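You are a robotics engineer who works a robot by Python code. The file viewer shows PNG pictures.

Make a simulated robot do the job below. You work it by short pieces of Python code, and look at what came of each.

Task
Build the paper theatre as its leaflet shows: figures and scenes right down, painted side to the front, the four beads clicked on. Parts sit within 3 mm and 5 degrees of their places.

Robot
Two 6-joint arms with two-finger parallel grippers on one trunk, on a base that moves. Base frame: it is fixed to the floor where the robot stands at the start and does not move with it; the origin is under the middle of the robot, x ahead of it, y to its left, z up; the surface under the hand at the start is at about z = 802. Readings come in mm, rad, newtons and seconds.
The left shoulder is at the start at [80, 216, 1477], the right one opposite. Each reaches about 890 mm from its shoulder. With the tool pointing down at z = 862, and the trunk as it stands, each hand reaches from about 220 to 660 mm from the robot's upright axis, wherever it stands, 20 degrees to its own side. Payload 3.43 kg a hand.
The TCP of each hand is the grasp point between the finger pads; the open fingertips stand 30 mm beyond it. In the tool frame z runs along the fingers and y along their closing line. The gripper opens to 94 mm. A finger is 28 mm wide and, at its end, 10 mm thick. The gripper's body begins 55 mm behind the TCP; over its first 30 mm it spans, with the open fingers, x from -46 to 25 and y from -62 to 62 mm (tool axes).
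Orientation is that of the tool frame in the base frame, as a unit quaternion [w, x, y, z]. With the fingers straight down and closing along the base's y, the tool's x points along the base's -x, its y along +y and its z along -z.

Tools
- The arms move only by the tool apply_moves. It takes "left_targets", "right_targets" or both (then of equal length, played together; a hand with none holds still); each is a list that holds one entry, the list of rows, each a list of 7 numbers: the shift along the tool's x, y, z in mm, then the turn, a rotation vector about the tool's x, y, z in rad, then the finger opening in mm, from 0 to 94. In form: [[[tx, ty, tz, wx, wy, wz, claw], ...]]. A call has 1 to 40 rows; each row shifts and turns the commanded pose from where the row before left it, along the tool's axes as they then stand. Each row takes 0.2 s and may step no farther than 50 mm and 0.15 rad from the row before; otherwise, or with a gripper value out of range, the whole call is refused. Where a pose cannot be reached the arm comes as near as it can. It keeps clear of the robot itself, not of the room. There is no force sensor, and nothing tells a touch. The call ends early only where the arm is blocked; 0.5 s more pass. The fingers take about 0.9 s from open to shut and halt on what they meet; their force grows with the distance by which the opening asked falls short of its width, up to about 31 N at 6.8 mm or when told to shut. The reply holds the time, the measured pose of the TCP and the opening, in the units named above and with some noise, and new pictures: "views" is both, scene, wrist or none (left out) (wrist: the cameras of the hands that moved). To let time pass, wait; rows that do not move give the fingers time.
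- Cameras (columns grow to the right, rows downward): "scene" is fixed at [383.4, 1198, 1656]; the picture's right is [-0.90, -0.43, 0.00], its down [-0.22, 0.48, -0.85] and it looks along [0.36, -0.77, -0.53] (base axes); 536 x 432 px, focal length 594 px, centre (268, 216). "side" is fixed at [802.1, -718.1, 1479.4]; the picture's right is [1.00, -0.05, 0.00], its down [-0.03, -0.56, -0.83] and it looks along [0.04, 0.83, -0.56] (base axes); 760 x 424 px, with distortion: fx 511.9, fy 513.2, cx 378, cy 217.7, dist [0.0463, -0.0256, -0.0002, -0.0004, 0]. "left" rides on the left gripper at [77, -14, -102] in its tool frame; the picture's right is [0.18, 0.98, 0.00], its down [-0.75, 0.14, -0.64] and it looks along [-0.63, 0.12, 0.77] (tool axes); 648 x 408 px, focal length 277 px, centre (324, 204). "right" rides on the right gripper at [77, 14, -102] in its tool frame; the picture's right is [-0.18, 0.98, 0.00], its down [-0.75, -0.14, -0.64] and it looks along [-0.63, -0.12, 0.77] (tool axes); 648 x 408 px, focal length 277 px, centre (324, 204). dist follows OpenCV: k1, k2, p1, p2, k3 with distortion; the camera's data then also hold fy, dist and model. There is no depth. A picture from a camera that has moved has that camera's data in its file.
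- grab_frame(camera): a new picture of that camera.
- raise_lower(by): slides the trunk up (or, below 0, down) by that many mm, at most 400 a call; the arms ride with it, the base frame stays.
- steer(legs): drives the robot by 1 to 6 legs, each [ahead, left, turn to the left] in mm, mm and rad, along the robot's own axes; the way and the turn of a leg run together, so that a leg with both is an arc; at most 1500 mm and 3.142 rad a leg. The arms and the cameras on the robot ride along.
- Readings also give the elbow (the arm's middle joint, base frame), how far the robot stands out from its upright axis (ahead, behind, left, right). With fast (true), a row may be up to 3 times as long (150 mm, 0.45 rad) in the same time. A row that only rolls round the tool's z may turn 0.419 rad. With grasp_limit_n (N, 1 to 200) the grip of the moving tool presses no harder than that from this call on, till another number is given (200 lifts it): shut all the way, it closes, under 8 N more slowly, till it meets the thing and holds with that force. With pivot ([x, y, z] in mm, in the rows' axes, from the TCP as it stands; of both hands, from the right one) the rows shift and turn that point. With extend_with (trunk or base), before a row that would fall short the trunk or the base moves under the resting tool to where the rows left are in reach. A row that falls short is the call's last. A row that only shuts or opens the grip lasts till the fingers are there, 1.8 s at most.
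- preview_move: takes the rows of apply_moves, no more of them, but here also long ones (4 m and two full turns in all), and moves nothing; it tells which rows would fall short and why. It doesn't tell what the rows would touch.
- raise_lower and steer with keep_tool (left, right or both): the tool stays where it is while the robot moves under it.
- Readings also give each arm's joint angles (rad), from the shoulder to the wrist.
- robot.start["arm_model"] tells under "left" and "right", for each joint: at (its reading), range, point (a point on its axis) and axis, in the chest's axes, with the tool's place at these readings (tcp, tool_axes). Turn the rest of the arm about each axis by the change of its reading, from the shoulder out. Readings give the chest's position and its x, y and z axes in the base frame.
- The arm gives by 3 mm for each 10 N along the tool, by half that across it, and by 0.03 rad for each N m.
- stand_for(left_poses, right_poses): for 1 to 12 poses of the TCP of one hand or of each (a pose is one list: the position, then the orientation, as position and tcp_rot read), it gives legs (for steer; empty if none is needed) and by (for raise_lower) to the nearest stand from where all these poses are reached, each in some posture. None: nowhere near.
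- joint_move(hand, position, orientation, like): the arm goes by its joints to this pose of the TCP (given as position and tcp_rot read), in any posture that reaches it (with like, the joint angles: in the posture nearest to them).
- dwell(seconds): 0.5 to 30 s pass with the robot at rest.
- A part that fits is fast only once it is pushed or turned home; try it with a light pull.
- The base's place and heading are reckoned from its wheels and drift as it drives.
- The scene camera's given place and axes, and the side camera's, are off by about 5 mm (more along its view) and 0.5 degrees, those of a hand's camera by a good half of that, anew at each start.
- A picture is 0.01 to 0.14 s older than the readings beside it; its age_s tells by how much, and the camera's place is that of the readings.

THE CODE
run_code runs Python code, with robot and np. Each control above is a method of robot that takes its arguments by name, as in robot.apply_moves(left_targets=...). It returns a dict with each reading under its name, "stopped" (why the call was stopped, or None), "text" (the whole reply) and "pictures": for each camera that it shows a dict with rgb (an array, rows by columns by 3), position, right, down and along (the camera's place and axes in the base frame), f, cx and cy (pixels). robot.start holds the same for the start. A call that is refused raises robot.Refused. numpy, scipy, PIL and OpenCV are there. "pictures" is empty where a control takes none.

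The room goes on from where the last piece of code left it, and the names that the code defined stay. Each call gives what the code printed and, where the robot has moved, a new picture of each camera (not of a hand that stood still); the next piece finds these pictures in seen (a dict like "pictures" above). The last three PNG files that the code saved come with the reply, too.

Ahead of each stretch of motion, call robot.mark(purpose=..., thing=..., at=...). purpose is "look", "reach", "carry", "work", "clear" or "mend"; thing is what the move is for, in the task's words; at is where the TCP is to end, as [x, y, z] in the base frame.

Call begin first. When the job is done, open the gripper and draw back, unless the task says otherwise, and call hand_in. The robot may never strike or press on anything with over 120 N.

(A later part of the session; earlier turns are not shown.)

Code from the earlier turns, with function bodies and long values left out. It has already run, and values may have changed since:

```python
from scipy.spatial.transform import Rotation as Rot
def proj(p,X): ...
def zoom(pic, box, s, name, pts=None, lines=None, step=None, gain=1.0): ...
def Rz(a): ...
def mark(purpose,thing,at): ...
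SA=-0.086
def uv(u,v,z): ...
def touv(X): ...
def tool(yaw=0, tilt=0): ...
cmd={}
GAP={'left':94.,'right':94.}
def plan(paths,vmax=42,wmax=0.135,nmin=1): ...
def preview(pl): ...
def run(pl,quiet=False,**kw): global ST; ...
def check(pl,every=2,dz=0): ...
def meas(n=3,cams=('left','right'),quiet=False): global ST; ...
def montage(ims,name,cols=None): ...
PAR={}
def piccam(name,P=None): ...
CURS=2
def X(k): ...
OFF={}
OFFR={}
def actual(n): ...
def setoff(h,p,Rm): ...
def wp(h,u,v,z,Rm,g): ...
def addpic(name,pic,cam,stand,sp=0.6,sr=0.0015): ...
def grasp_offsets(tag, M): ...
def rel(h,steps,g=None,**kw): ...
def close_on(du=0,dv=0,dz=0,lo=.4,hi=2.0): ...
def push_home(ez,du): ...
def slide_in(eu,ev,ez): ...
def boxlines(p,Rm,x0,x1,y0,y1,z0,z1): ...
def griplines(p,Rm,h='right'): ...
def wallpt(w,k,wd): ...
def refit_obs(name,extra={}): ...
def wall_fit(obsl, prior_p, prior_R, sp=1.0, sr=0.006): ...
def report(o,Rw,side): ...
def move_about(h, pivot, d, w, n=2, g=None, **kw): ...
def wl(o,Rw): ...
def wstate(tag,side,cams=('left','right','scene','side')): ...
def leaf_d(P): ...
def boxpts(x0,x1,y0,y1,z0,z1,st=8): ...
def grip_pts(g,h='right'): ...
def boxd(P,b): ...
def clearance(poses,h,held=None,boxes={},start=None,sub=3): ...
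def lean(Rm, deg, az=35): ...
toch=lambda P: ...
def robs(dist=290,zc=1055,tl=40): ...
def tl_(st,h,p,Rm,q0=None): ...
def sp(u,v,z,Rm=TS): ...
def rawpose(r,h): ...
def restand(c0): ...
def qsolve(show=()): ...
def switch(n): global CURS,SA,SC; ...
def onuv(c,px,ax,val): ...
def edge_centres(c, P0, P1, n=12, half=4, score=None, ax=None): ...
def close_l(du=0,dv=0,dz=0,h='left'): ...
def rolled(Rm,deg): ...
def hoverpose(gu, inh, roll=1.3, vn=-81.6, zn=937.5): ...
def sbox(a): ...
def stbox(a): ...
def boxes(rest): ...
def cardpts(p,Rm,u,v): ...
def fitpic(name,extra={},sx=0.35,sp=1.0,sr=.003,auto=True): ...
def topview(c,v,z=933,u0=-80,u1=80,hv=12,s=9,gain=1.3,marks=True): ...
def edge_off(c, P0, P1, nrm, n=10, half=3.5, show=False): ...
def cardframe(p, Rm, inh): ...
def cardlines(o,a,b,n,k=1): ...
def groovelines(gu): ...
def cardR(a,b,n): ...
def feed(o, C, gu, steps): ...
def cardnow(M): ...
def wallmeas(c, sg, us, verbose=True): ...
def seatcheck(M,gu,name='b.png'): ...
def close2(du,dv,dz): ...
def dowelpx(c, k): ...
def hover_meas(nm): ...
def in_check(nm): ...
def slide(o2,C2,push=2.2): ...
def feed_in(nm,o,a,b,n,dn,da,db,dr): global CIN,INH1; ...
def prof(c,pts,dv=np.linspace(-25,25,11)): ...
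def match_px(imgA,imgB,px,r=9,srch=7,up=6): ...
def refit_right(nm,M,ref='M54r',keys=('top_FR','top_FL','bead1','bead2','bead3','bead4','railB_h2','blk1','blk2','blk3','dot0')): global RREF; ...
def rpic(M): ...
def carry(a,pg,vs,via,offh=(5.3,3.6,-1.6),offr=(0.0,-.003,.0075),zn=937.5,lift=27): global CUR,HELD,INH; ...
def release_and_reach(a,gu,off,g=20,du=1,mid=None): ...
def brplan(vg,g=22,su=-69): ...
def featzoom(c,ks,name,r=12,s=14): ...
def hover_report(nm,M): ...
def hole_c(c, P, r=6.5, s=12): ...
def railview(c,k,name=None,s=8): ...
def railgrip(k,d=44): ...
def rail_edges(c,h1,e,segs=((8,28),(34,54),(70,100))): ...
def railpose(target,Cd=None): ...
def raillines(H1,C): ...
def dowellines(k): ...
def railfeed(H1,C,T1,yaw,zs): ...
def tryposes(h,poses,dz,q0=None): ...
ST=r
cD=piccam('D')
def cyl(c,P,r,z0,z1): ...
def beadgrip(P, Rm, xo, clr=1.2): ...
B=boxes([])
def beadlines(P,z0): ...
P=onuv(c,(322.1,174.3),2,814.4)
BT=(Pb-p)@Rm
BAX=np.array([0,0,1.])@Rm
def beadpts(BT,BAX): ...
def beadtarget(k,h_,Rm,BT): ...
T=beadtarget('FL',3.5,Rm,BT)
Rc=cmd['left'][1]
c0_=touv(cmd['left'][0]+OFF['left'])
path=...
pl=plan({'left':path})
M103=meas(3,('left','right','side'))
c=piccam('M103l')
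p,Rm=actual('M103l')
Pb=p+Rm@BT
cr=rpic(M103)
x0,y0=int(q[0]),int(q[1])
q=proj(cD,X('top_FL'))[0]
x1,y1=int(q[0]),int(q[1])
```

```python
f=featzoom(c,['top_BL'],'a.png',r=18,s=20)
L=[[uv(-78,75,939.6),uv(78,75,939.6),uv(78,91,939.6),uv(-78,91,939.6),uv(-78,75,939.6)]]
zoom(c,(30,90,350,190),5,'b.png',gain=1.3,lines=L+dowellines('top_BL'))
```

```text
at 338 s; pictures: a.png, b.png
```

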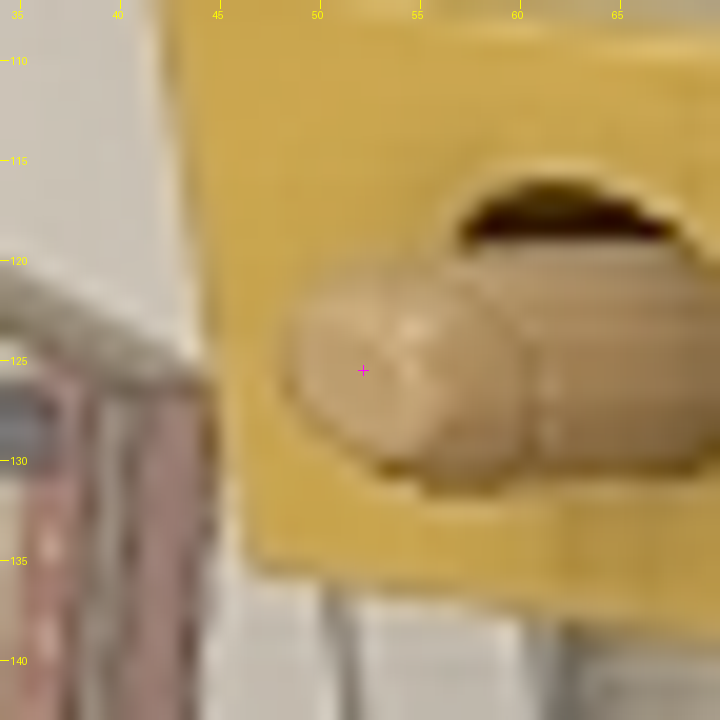

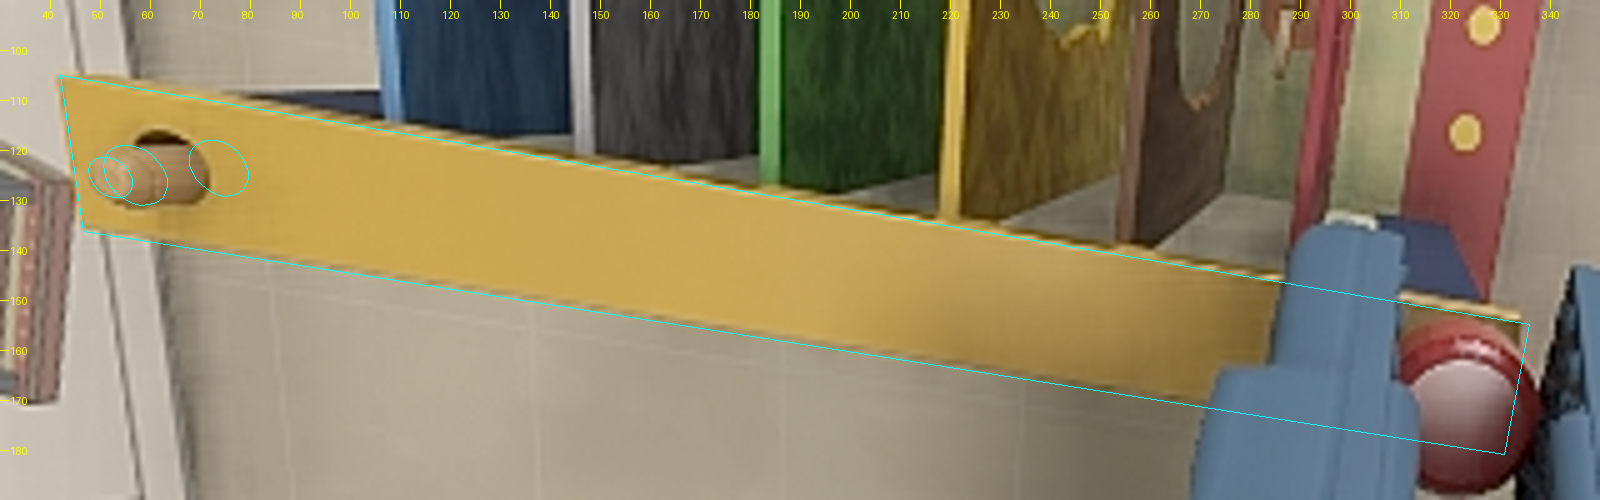

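```python
def beadlook(h,nm,k,BT,obs=True,extra={},auto=True):
    M=meas(3,(h,'side')+((('right' if h=='left' else 'left'),) if obs else ()),quiet=True)
    addpic(nm,M[h],h,CURS)
    try: fitpic(nm,extra,auto=auto)
    except Exception as e: print('no fit',e)
    c=piccam(nm); p,Rm=actual(nm); Pb=p+Rm@BT; print('gap',M[h+'_gap'],'raw',touv(M[h+'_p']),'cmd',touv(cmd[h][0]),'bead bottom',touv(Pb),'err',touv(Pb)-touv(X('top_'+k)))
    LN=beadlines(Pb,Pb[2])+dowellines('top_'+k)
    q=proj(c,Pb)[0]; x0,y0=int(q[0]),int(q[1])
    ims=[zoom(c,(x0-40,y0-40,x0+40,y0+40),7,None,gain=1.3,lines=LN)]
    cD['rgb']=M['side']['rgb']; q=proj(cD,X('top_'+k))[0]; x1,y1=int(q[0]),int(q[1])
    ims+=[zoom(cD,(x1-14,y1-16,x1+14,y1+12),20,None,gain=1.3),zoom(cD,(x1-14,y1-16,x1+14,y1+12),20,None,gain=1.3,lines=LN)]
    if obs:
        cr=rpic(M) if h=='left' else lpic(M); q=proj(cr,X('top_'+k))[0]; x0,y0=int(q[0]),int(q[1])
        ims+=[zoom(c,(x0*0+int(proj(c,Pb)[0][0])-40,int(proj(c,Pb)[0][1])-40,int(proj(c,Pb)[0][0])+40,int(proj(c,Pb)[0][1])+40),7,None,gain=1.3),zoom(cr,(x0-28,y0-28,x0+28,y0+28),10,None,gain=1.5),zoom(cr,(x0-28,y0-28,x0+28,y0+28),10,None,gain=1.5,lines=LN)]
    montage(ims,'a.png',cols=3)
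    return M
rel('left',[(1.2,0.3,-1.2),(0.3,0.1,-1.5)])
M104=beadlook('left','M104l','FL',BT)
```

```text
left t 339.0 uvz [-67.46  89.52 982.7 ] meas-cmd [3.96 3.5  0.9 ] mrad [1. 3. 2.] gap 15.5 q [-0.27 -0.15  0.    2.2   0.3  -1.84  2.3 ] chest 1424.4
M104l {'dot2': 0.04, 'dot3': 0.05, 'dot4': 0.03, 'dot5': 0.07, 'dot6': 0.03} 
 actual [-66.96  89.05 982.52] d [-0.21  0.25 -0.39] [ 0.67  0.27 -1.03]
gap 15.5 raw [-66.75  88.81 982.91] cmd [-71.42  86.02 981.8 ] bead bottom [-67.26  83.4  948.39] err [0.83 0.44 0.92]
at 340 s; pictures: scene, side, a.png
```

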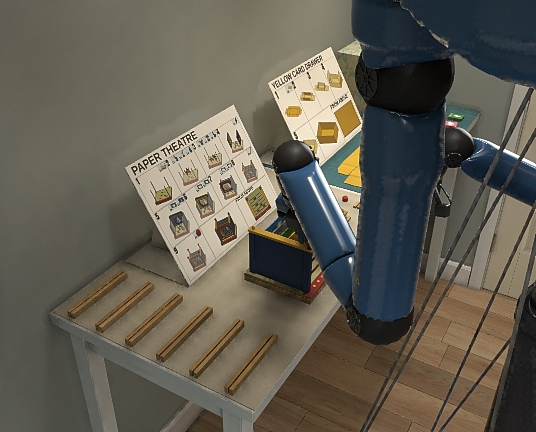

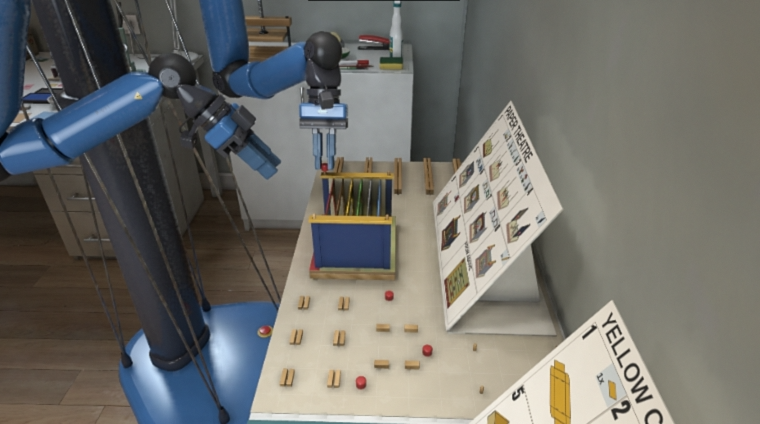

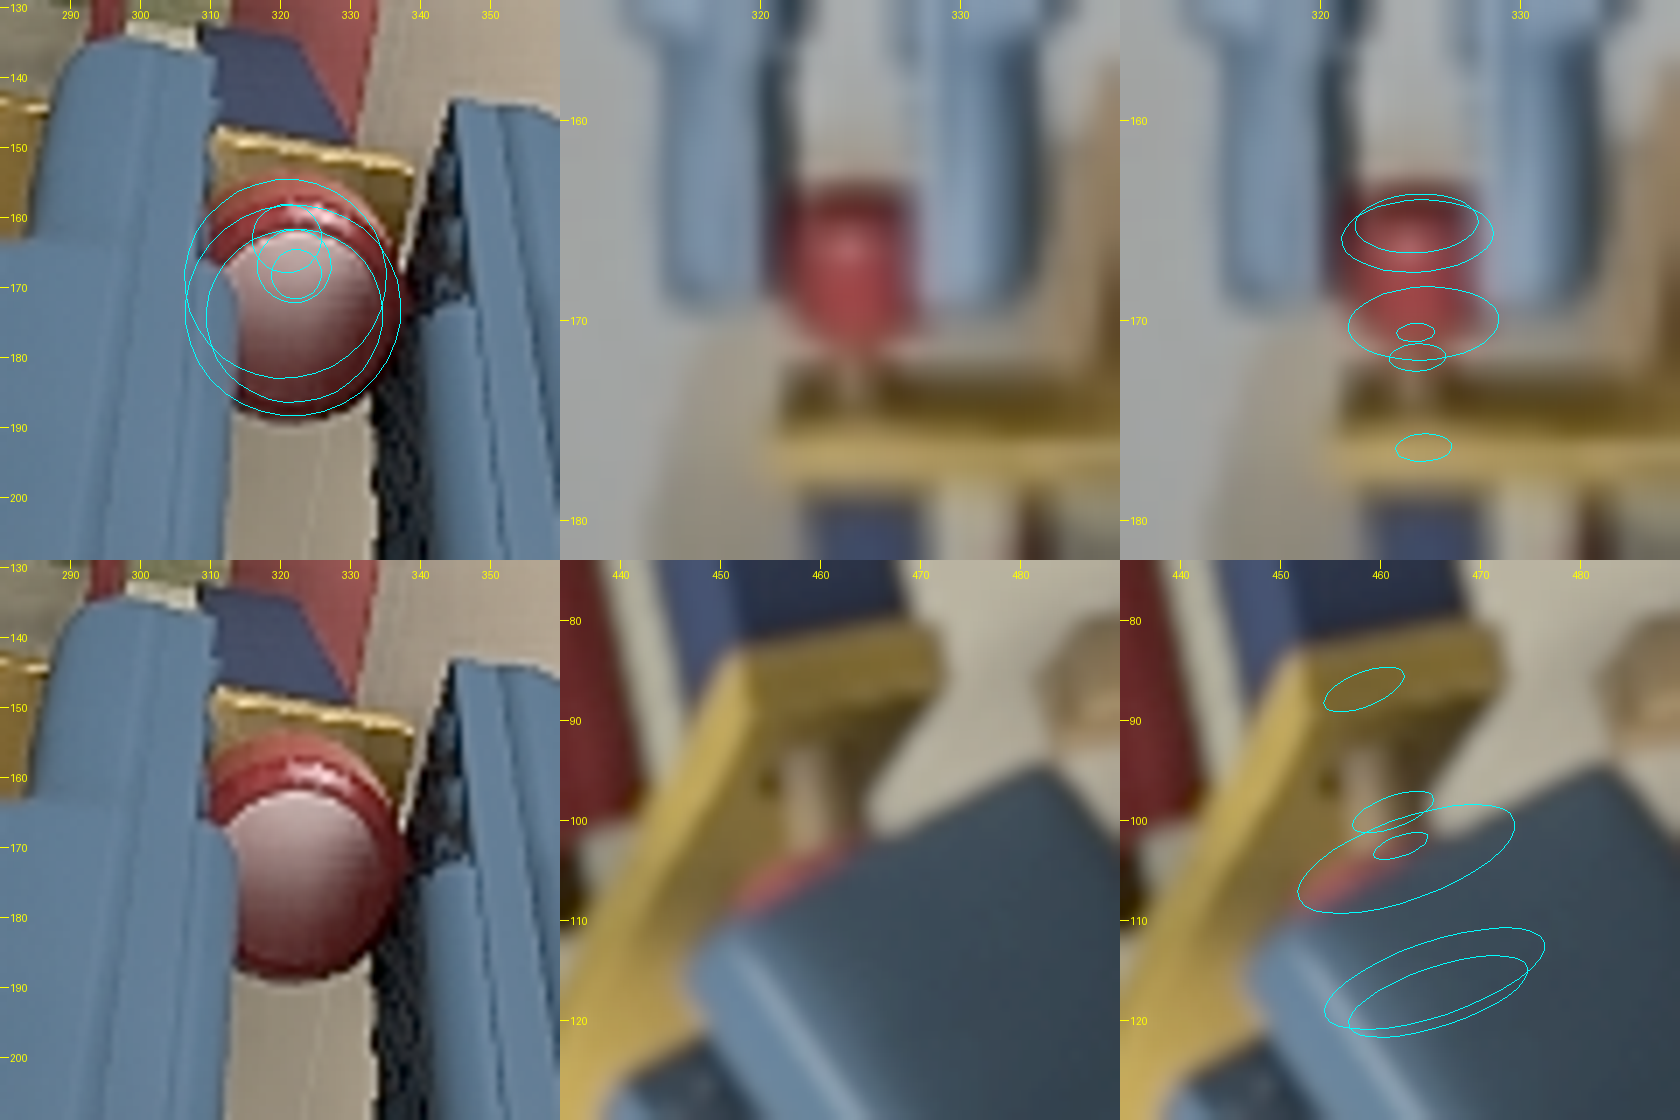

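```python
rel('left',[(-0.3,-0.3,-2),(0,0,-2.5)])
M105=beadlook('left','M105l','FL',BT)
```

```text
left t 341.1 uvz [-68.32  88.85 978.7 ] meas-cmd [3.41 3.13 1.4 ] mrad [1. 3. 2.] gap 15.5 q [-0.27 -0.15  0.    2.19  0.3  -1.82  2.29] chest 1424.4
M105l {'dot2': 0.03, 'dot3': 0.01, 'dot4': 0.01, 'dot5': 0.05, 'dot6': 0.04} 
 actual [-67.73  88.67 978.28] d [-0.46  0.19 -0.09] [ 0.39  0.64 -0.8 ]
gap 15.5 raw [-67.27  88.47 978.37] cmd [-71.72  85.72 977.3 ] bead bottom [-68.03  83.01 944.15] err [ 0.07  0.06 -3.32]
at 343 s; pictures: scene, left, side, a.png
```

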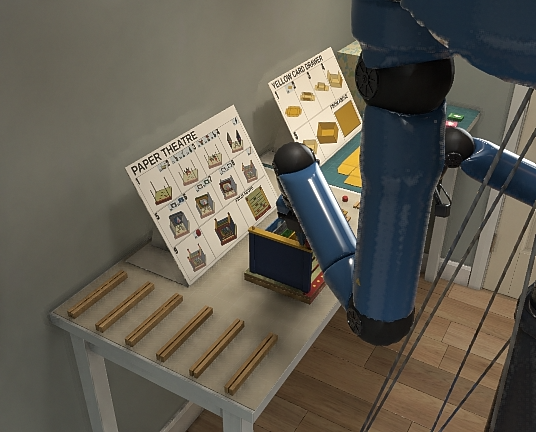

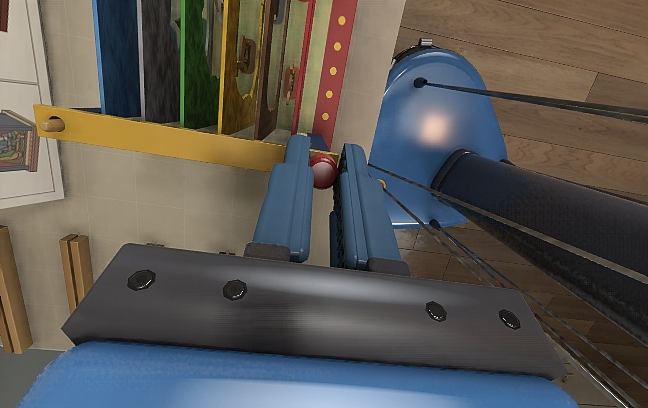

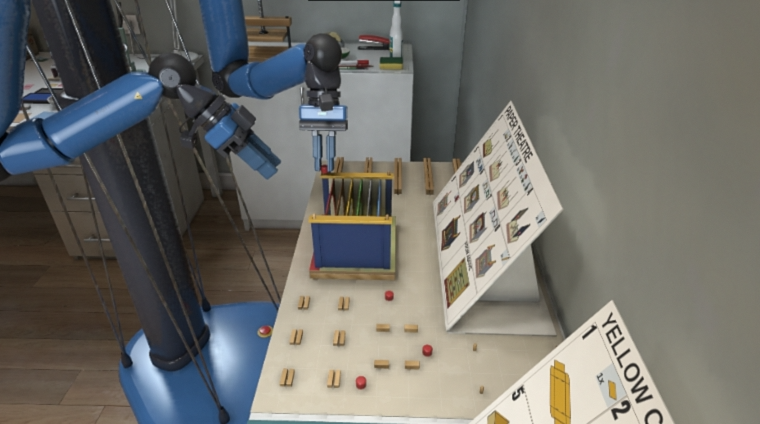

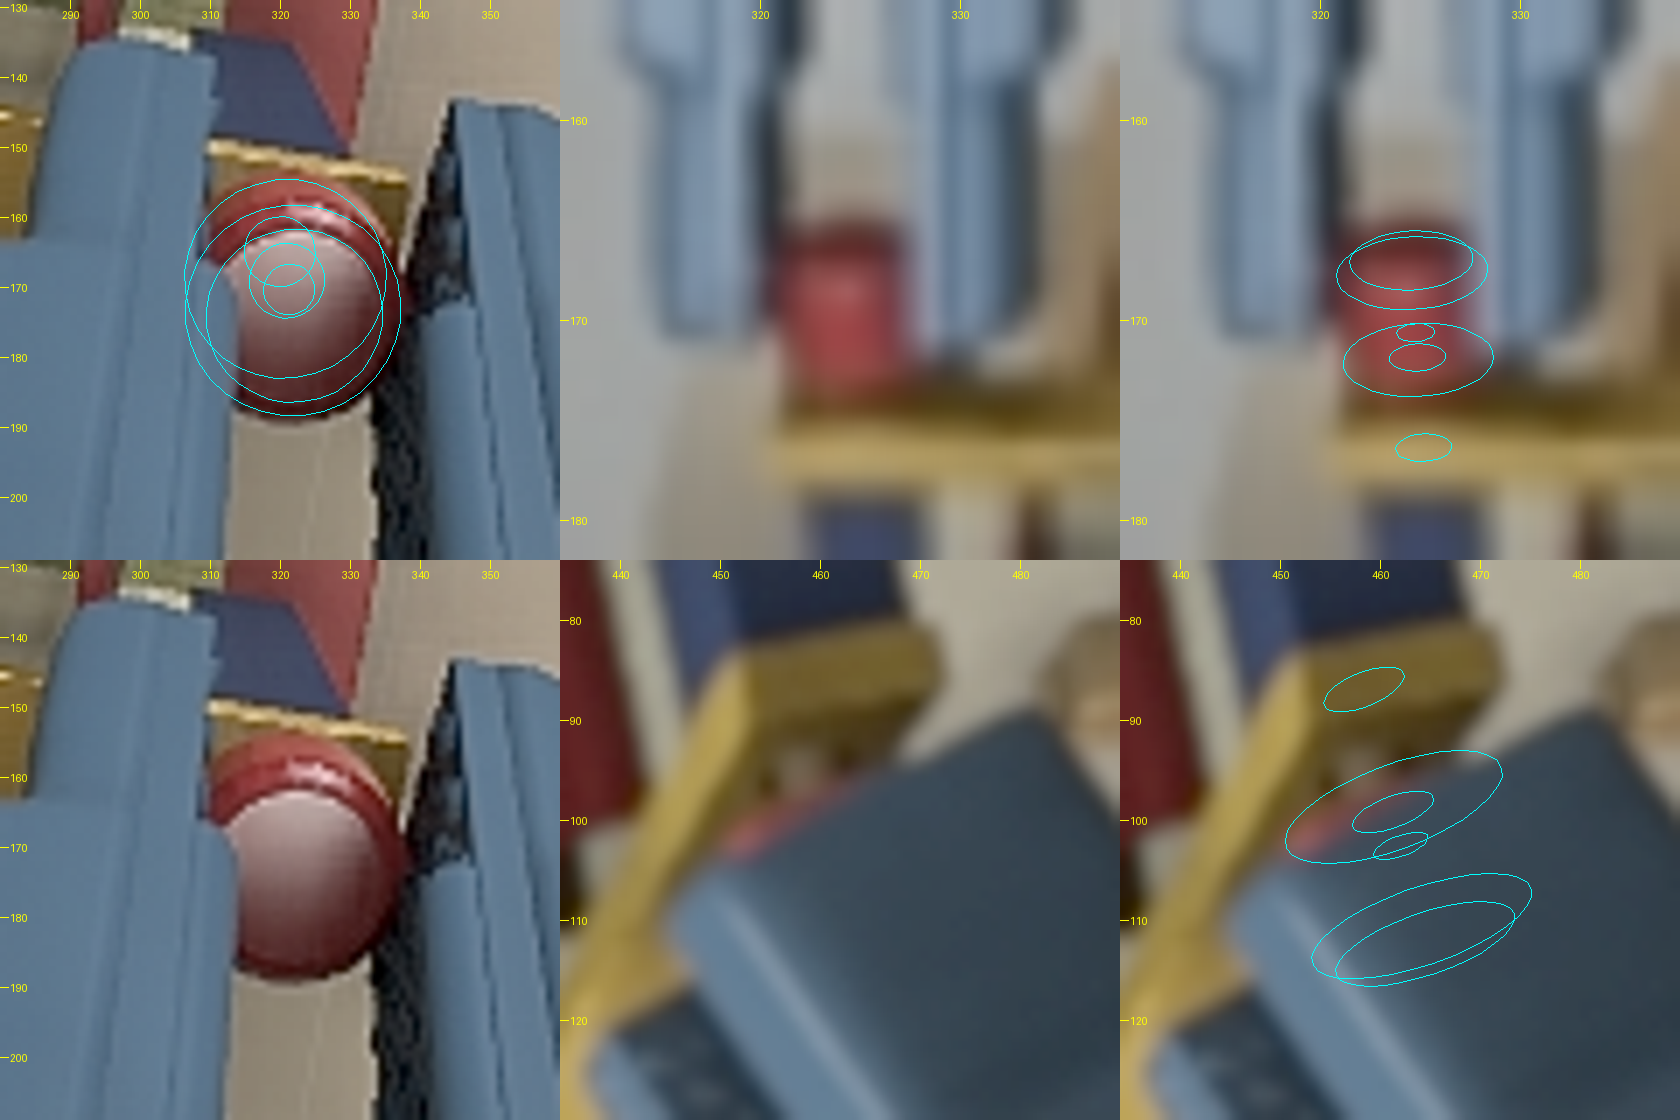

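```python
mark('work','bead',uv(-67.8,88.6,973.7))
rel('left',[(0,0,-3),(0,-0.3,-3),(0,-0.3,-2.5)])
M106=beadlook('left','M106l','FL',BT)
```

```text
left t 343.5 uvz [-67.83  90.39 974.4 ] meas-cmd [3.9  5.27 5.6 ] mrad [-2. -3.  2.] gap 15.5 q [-0.27 -0.16  0.    2.18  0.3  -1.8   2.29] chest 1425.7
M106l {'dot2': 0.05, 'dot3': 0.02, 'dot4': 0.04, 'dot5': 0.05, 'dot6': 0.04} 
 actual [-67.78  89.09 973.6 ] d [-0.77  0.1  -0.11] [ 0.34  1.03 -0.84]
gap 15.5 raw [-67.01  88.99 973.71] cmd [-71.72  85.12 968.8 ] bead bottom [-68.    83.35 939.48] err [ 0.09  0.39 -7.99]
at 345 s; pictures: scene, left, side, a.png
```

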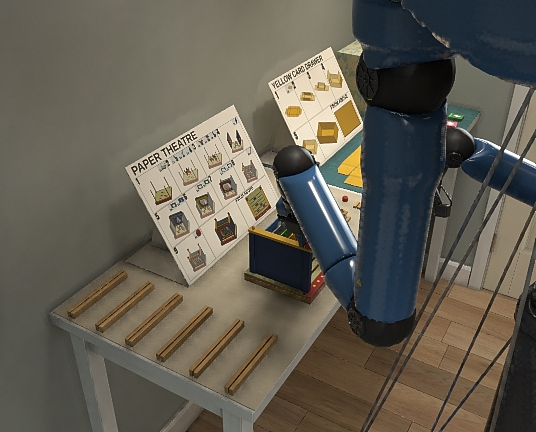

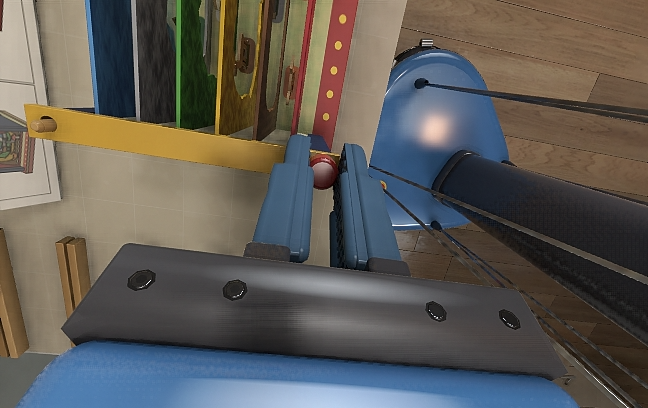

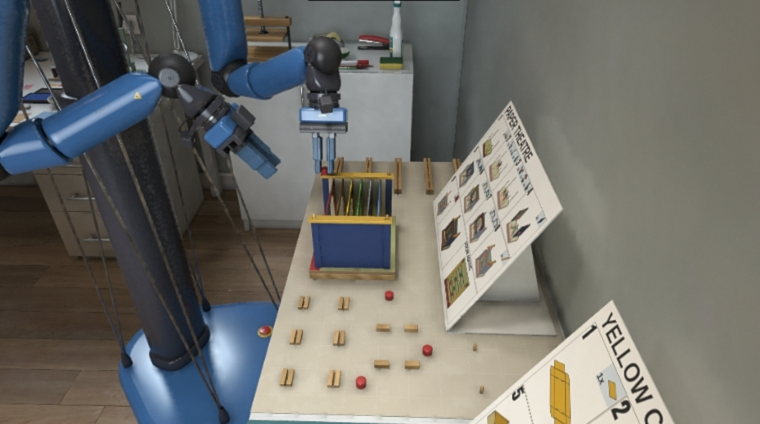

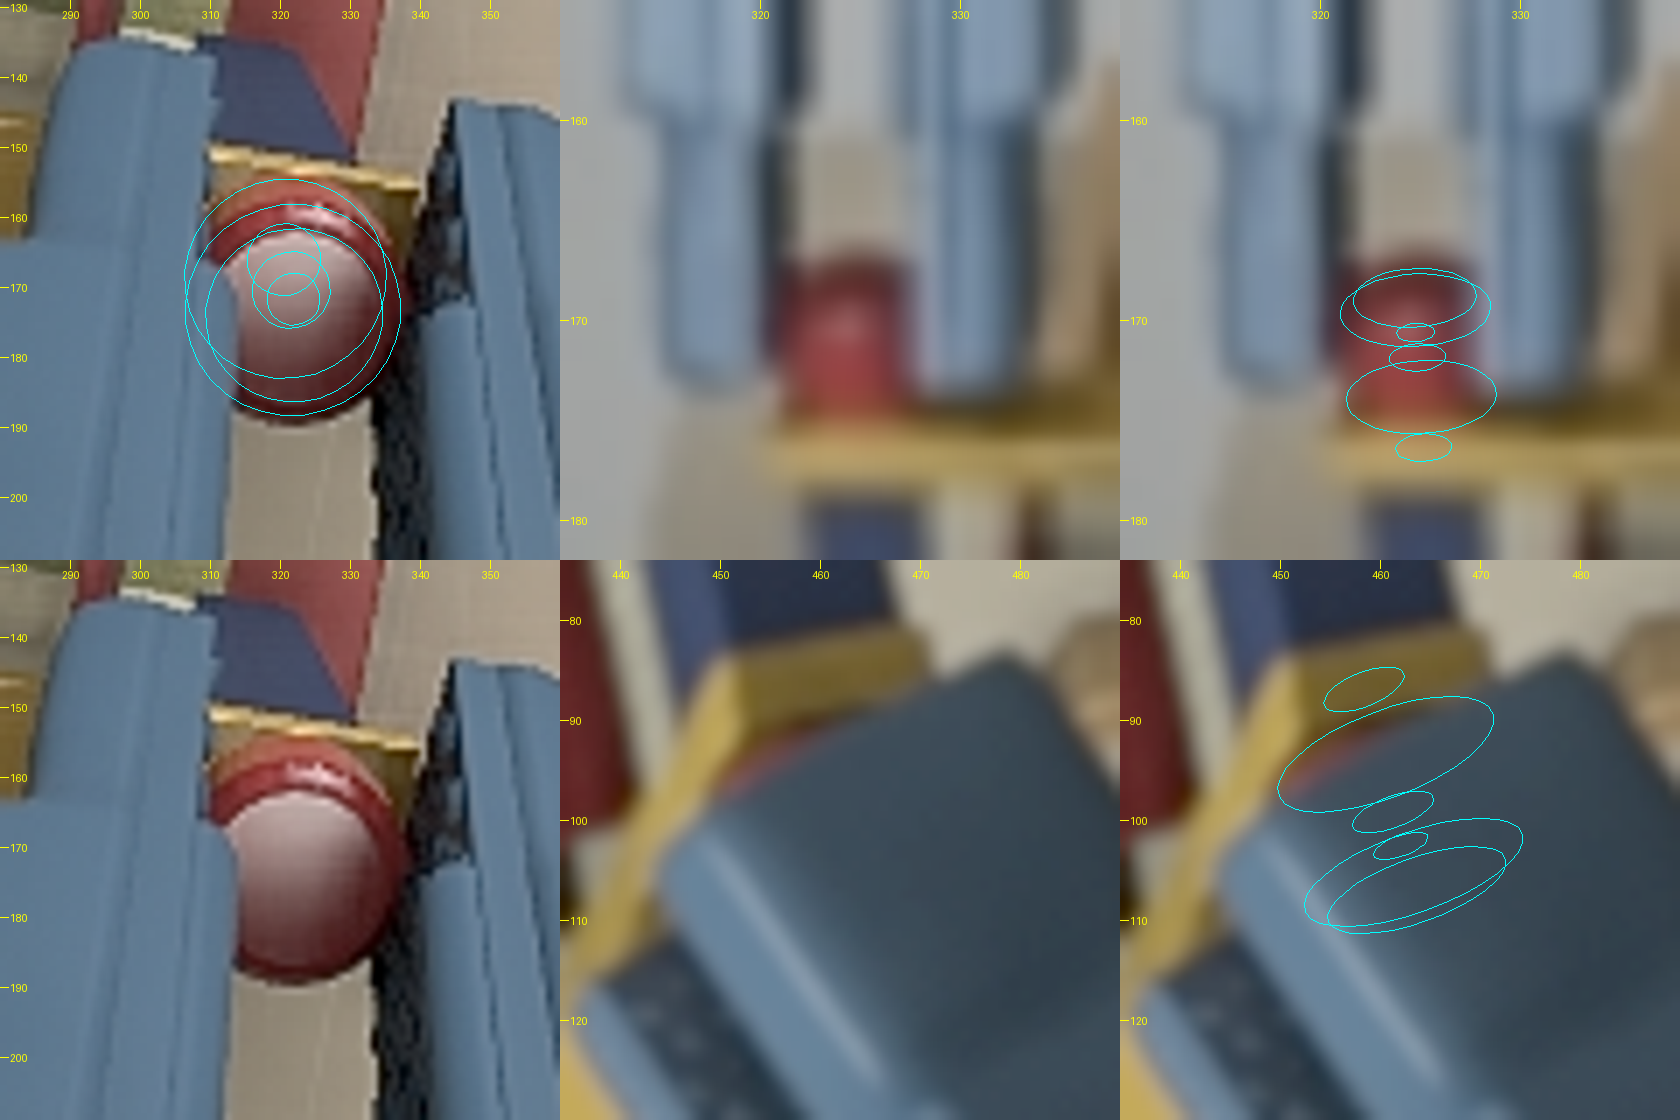

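```python
mark('work','bead',uv(-67.8,88.7,975.7))
rel('left',[(0,0.5,3.5),(0,0,2.5)])
M107=beadlook('left','M107l','FL',BT)
def flow(A,Bm,pts,r=7):
    return [np.round(match_px(A['rgb'],Bm['rgb'],np.array(q,float),r=r)[0]-q,2).tolist() for q in pts]
for a,b in ((M105,M106),(M105,M107)):
    print('obs', flow(a['right'],b['right'],[(452,82),(255,122),(297,4),(385,25),(200,58)],r=4))
print('hand',flow(M106['left'],M107['left'],[(336,154),(45,124),(340,47),(322,160),(420,83)],r=5))
```

```text
left t 345.6 uvz [-67.5   90.01 974.7 ] meas-cmd [ 4.22  4.4  -0.1 ] mrad [ 3.  6. -1.] gap 15.5 q [-0.27 -0.15  0.    2.18  0.29 -1.81  2.29] chest 1424.2
M107l {'dot2': 0.02, 'dot3': 0.02, 'dot4': 0.04, 'dot5': 0.02, 'dot6': 0.05} 
 actual [-67.64  88.13 974.14] d [-0.13  0.86 -0.09] [ 1.28  0.17 -0.27]
gap 15.5 raw [-67.51  87.27 974.23] cmd [-71.72  85.62 974.8 ] bead bottom [-67.93  82.55 940.  ] err [ 0.17 -0.41 -7.47]
obs [[-0.93, 0.29], [-0.09, 0.2], [-0.26, 0.49], [-1.57, 0.84], [0.96, -0.01]]
obs [[-0.4, 1.33], [-0.3, 0.12], [0.25, 0.15], [0.69, 0.55], [-0.66, 0.0]]
hand [[-0.02, 0.0], [-0.75, -0.87], [-0.08, 0.29], [-0.01, -0.0], [-0.15, -0.92]]
at 347 s; pictures: scene, side, a.png
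```

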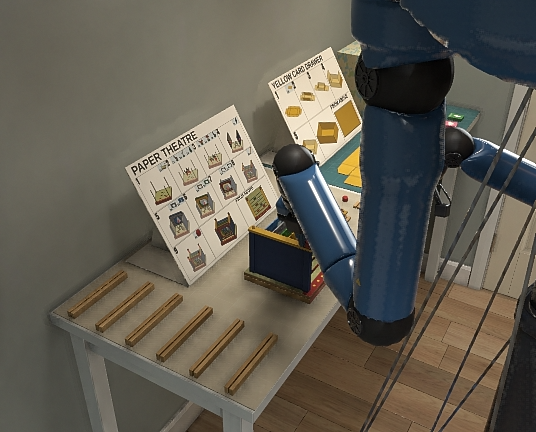

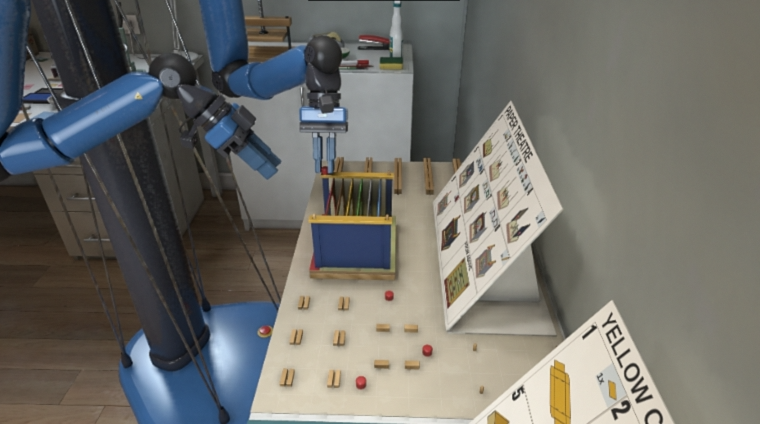

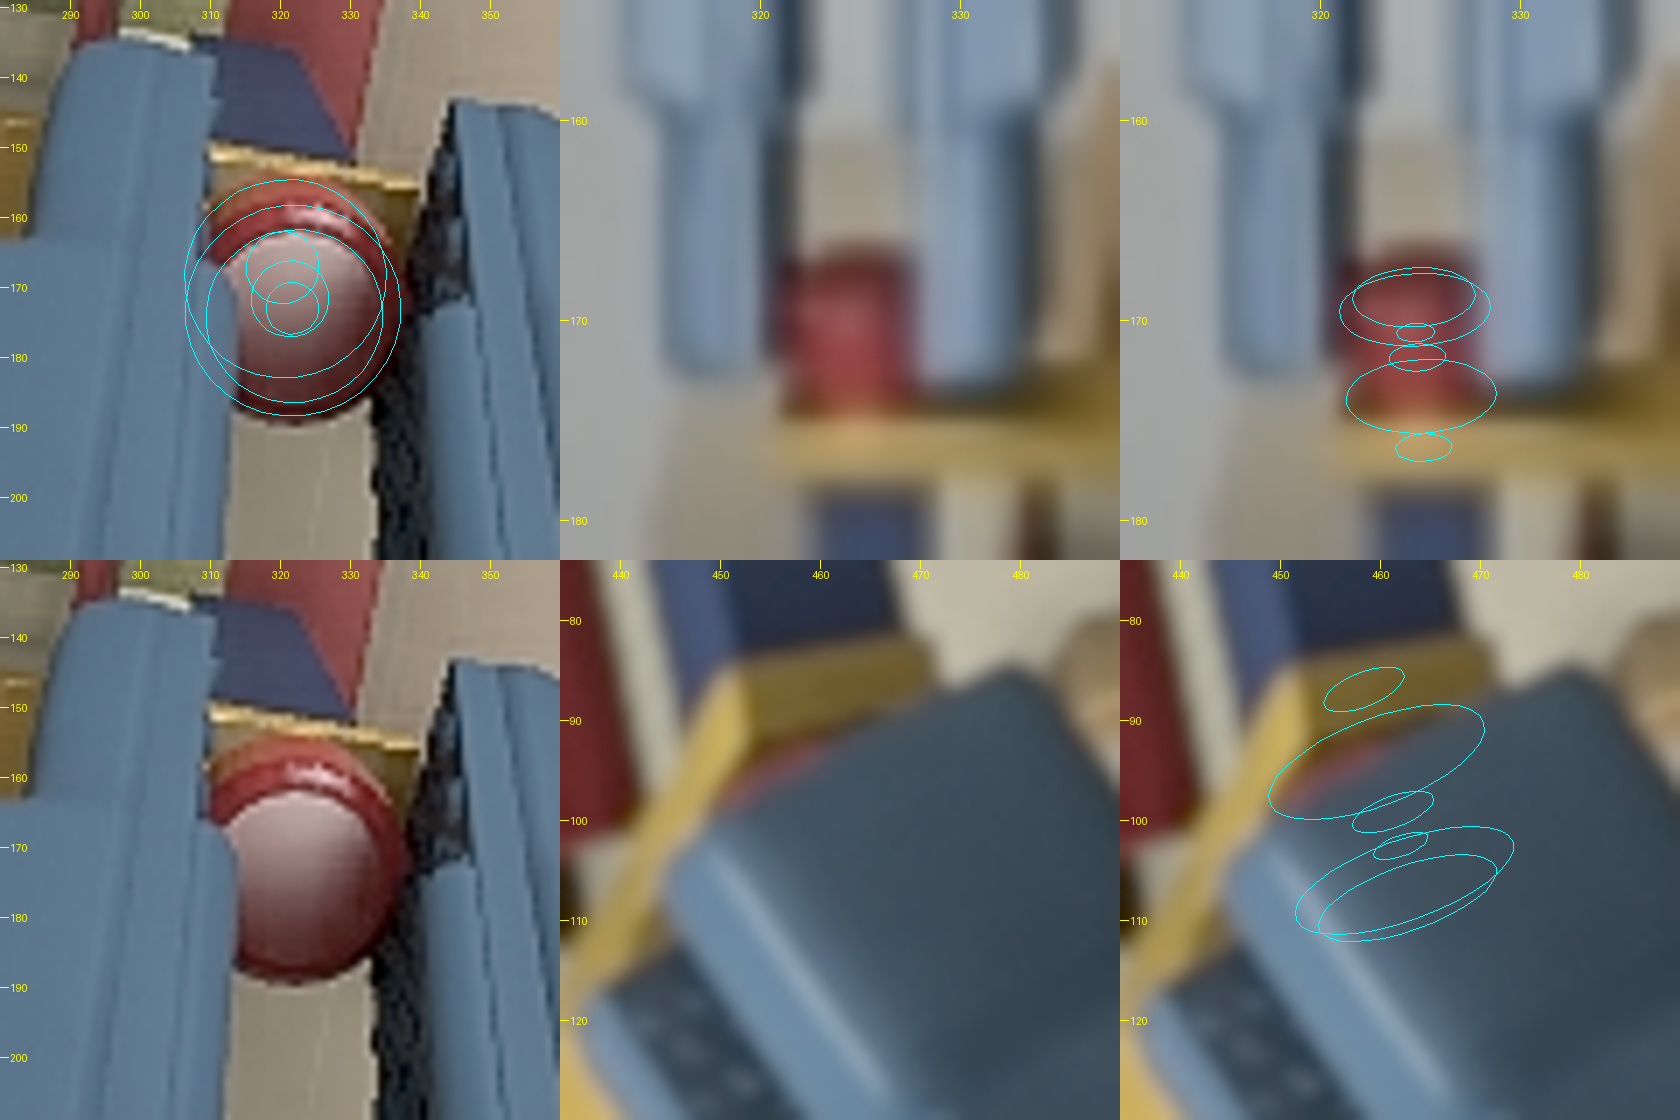

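```python
B['beadFL']=(-77,-59,74,92,939,952.5)
Mr=M107
setoff('right',Mr['right_p'],Mr['right_R'])
RB2=tool(0,5)
g2=touv(beadgrip(X('bead2'),RB2,1,clr=1.8)); print('g2',g2)
save=(dict(cmd),dict(GAP))
# state after the release
cmd['left']=(cmd['left'][0]+[0,0,-1.6],cmd['left'][1]); GAP['left']=30
Rl=cmd['left'][1]; l0=touv(cmd['left'][0]+OFF['left'])
Rp=Rot.from_rotvec(Rz(SA)@[0,-np.radians(18),0]).as_matrix()@Rl; print(Rp[:,2]@Rz(SA))
pathL=[wp('left',l0[0],l0[1]+2,l0[2]+18,Rl,30),wp('left',l0[0],l0[1]+30,1002,Rl,34),wp('left',-70,280,1010,Rp,40)]
pathR=[wp('right',-110,-130,1020,tool(0,28),26),wp('right',10,-168,975,tool(0,12),28),wp('right',g2[0]-6,-156,900,RB2,30),wp('right',g2[0],g2[1]-1,g2[2]+16,RB2,30)]
pl=plan({'left':pathL,'right':pathR}); print(len(pl['left'])); check(pl,every=2)
Bx={k:v for k,v in B.items() if k!='rhand'}
clearance(pl['left'],'left',boxes=Bx); clearance(pl['right'],'right',boxes=Bx)
print(preview(pl))
cmd.update(save[0]); GAP.update(save[1])
```

```text
right actual [-167.1   -20.39 1027.65] off [-0.27  3.28 -0.02] mrad [ 2.82 -0.5  -4.04]
g2 [  73.   -149.44  835.22]
[ 0.29 -0.34 -0.89]
11
left 0 [-71.72  86.48 986.01] tip [-71.81  76.14 957.85] q [-0.29 -0.15  0.    2.21  0.29 -1.84  2.32] err 0.0 elb [  63.05  220.67 -363.63]
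left 2 [ -71.73  122.5  1002.13] tip [-71.79 112.15 973.97] q [-0.18 -0.19  0.    2.3   0.32 -1.92  2.24] err 0.0 elb [  49.44  221.22 -362.75]
left 4 [ -72.09  165.16 1005.79] tip [-71.2  154.82 977.64] q [-0.04 -0.25  0.    2.37  0.34 -1.93  2.1 ] err 0.0 elb [  24.39  217.81 -359.82]
left 6 [ -72.94  207.91 1008.1 ] tip [-69.84 197.57 980.11] q [ 0.12 -0.34  0.    2.44  0.34 -1.9   1.91] err 0.0 elb [  -5.06  205.05 -353.9 ]
left 8 [ -74.18  250.7  1009.22] tip [-67.87 240.36 981.78] q [ 0.33 -0.43  0.    2.49  0.36 -1.81  1.67] err 0.0 elb [ -32.35  177.13 -344.25]
left 10 [ -75.1  277.  1009.4] tip [-66.48 266.65 982.59] q [ 0.49 -0.49  0.    2.51  0.4  -1.75  1.49] err 0.0 elb [ -41.62  150.84 -337.09]
right 0 [-160.63  -47.77 1027.4 ] tip [-142.1   -47.53 1003.8 ] q [-0.56 -0.52  0.    2.51 -0.13 -1.34  0.19] err 0.0 elb [ -45.16 -293.57 -333.  ]
right 2 [-123.21 -120.92 1022.28] tip [-108.04 -120.89  996.4 ] q [-0.17 -0.31  0.    2.42  0.09 -1.59 -0.16] err 0.0 elb [   6.5  -227.89 -356.42]
right 4 [ -53.05 -159.03 1004.41] tip [ -42.84 -159.1   976.2 ] q [-0.11 -0.    0.    2.12  0.08 -1.78 -0.21] err 0.0 elb [ 116.48 -211.57 -362.14]
right 6 [  19.59 -170.87  968.03] tip [  25.2  -170.93  938.56] q [-0.14  0.24  0.    1.72  0.04 -1.78 -0.2 ] err 0.0 elb [ 202.08 -198.63 -342.41]
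right 8 [  66.75 -159.59  902.23] tip [  69.35 -159.66  872.34] q [-0.19  0.4   0.    1.29  0.01 -1.6  -0.16] err 0.0 elb [ 252.58 -182.73 -318.65]
right 10 [  73.26 -153.72  851.24] tip [  75.86 -153.79  821.36] q [-0.2   0.44  0.    1.07  0.01 -1.42 -0.15] err 0.0 elb [ 262.55 -178.26 -312.54]
{'hand/wallL': (12.1, 0), 'hand/FL': (10.7, 0), 'hand/placed': (15.3, 0), 'hand/railL': (5.1, 0), 'hand/beadFL': (4.7, 0)}
{'hand/wallR': (10.2, 10), 'hand/FR': (44.0, 10), 'hand/BR': (14.4, 10), 'hand/placed': (17.3, 10), 'hand/railR': (9.2, 10), 'hand/stage': (25.5, 10)}
left hand would fall short: row 10, 11 (row 10: the arm would meet the robot's body; short by 13.0 mm and 0.035 rad; no clear posture reaches the last pose from here; it does with the base 0.0 mm ahead and 100.0 to the left; it does with the tool turned by [0.209, 0.157, 0.0] rad about the base axes; with extend_with the robot looks for a place from which the rows are in reach)
at 347 s; pictures: scene, side
```

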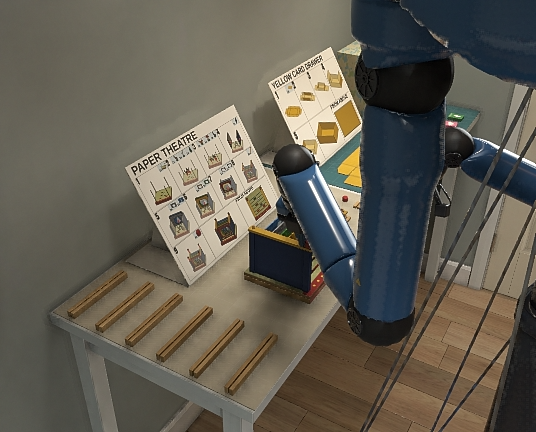

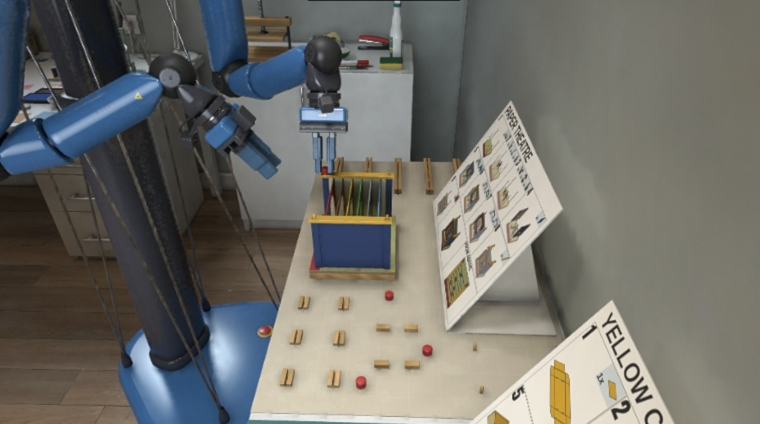

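```python
save=(dict(cmd),dict(GAP))
cmd['left']=(cmd['left'][0]+[0,0,-1.6],cmd['left'][1]); GAP['left']=30
Rp=Rot.from_rotvec(Rz(SA)@[0,-np.radians(8),0]).as_matrix()@Rl
pathL=[wp('left',l0[0],l0[1]+2,l0[2]+18,Rl,30),wp('left',l0[0]+4,l0[1]+30,1002,Rl,34),wp('left',10,275,1005,Rp,40)]
pathR=[wp('right',-110,-130,1020,tool(0,28),26),wp('right',10,-168,975,tool(0,12),28),wp('right',g2[0]-6,-158,900,RB2,30),wp('right',g2[0],g2[1]-1,g2[2]+16,RB2,30)]
pl=plan({'left':pathL,'right':pathR}); print(len(pl['left'])); check({'left':pl['left']},every=3)
clearance(pl['left'],'left',boxes=Bx); clearance(pl['right'],'right',boxes=Bx)
print(preview(pl))
cmd.update(save[0]); GAP.update(save[1])
```

```text
11
left 0 [-71.72  86.6  986.74] tip [-71.81  76.25 958.58] q [-0.29 -0.15  0.    2.21  0.29 -1.84  2.32] err 0.0 elb [  63.26  220.6  -363.64]
left 3 [ -59.95  147.05 1002.63] tip [-59.87 136.71 974.47] q [-0.08 -0.19  0.    2.31  0.34 -1.94  2.14] err 0.0 elb [  47.61  218.19 -362.62]
left 6 [ -34.4   209.88 1004.03] tip [-33.   199.53 975.91] q [ 0.17 -0.2   0.    2.32  0.37 -1.98  1.9 ] err 0.0 elb [  46.13  209.77 -362.45]
left 9 [  -1.14  263.79 1004.39] tip [  2.32 253.45 976.45] q [ 0.38 -0.15  0.    2.27  0.39 -1.98  1.69] err 0.0 elb [  62.95  208.94 -363.59]
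left 10 [   4.9  272.  1004.4] tip [  8.74 261.65 976.5 ] q [ 0.41 -0.14  0.    2.26  0.39 -1.98  1.66] err 0.0 elb [  66.67  209.99 -363.76]
{'hand/wallL': (12.4, 0), 'hand/FL': (10.7, 0), 'hand/placed': (15.5, 0), 'hand/railL': (5.3, 0), 'hand/beadFL': (4.7, 0)}
{'hand/wallR': (10.2, 10), 'hand/FR': (44.0, 10), 'hand/BR': (14.4, 10), 'hand/placed': (17.3, 10), 'hand/railR': (9.2, 10), 'hand/stage': (25.5, 10)}
every row is in reach
at 347 s; pictures: scene, side
```

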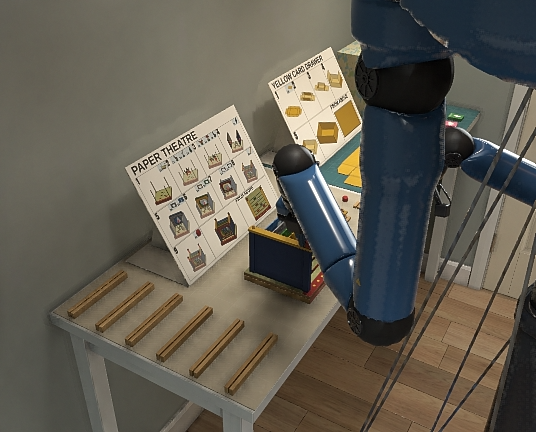

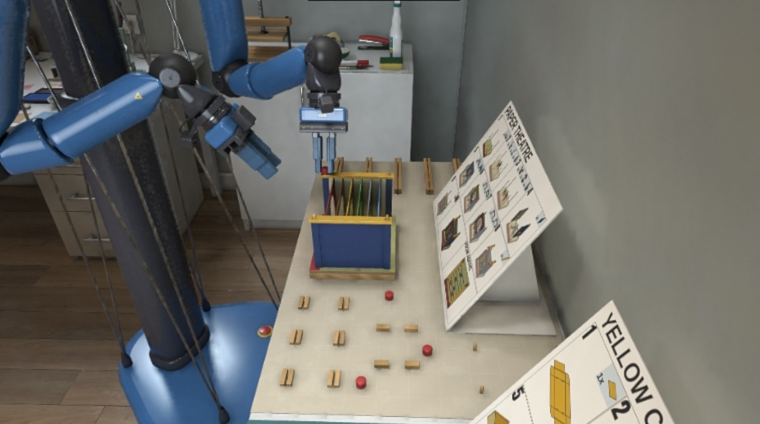

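```python
mark('clear','bead',uv(10,275,998))
rel('left',[(0,0,-1.6,0)],quiet=True) if False else None
p_,R_=cmd['left']; p_=p_+[0,0,-1.6]
run({'left':[(p_,R_,12),(p_,R_,30),(p_,R_,30),(p_,R_,30)]})
assert ST['left_finger_gap']>26
pathL=[wp('left',l0[0],l0[1]+2,l0[2]+18,Rl,30),wp('left',l0[0]+4,l0[1]+30,1000,Rl,34),wp('left',10,275,998,Rp,40)]
pl=plan({'left':pathL,'right':pathR}); t=preview(pl); print(t)
if t.startswith('every'):
    mark('reach','bead',uv(*g2))
    run(pl)
    M108=meas(3,('right','side'))
    addpic('M108r',M108['right'],'right',CURS); c=piccam('M108r')
    Lw=[[uv(-85,-100,823.8),uv(85,-100,823.8),uv(85,-70,823.8)]]
    zoom(c,(240,100,420,260),6,'a.png',gain=1.3,lines=beadlines(X('bead2'),802.4)+Lw)
    cD['rgb']=M108['side']['rgb']
    zoom(cD,(300,150,430,310),7,'b.png',gain=1.2)
```

```text
left t 348.4 uvz [-68.04  87.87 974.6 ] meas-cmd [3.68 2.25 1.4 ] mrad [2. 2. 2.] gap 30.6 q [-0.27 -0.15  0.    2.18  0.29 -1.81  2.29] chest 1424.5
every row is in reach
left t 351.4 uvz [  9.7  274.75 999.6 ] meas-cmd [4.8  2.75 2.2 ] mrad [ 5. -3.  5.] gap 39.6 q [ 0.42 -0.14  0.    2.24  0.39 -1.96  1.64] chest 1424.5
right t 351.4 uvz [  72.23 -148.45  850.1 ] meas-cmd [-1.03  5.27 -1.14] mrad [ 6. -1.  0.] gap 30.4 q [-0.21  0.43  0.    1.07  0.01 -1.42 -0.14] chest 1424.5
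left uvz [  9.71 274.65 999.6 ] meas-cmd [4.81 2.65 2.2 ] mrad [ 3.6 -2.3  4.9] sd [0. 0. 0.] gap 39.6 chest 1424.5
right uvz [  72.85 -148.63  849.7 ] meas-cmd [-0.41  5.09 -1.54] mrad [ 4.9 -1.  -1. ] sd [0.5  0.23 0.33] gap 30.4 chest 1424.5
at 353 s; pictures: scene, right, left, side, a.png, b.png
```

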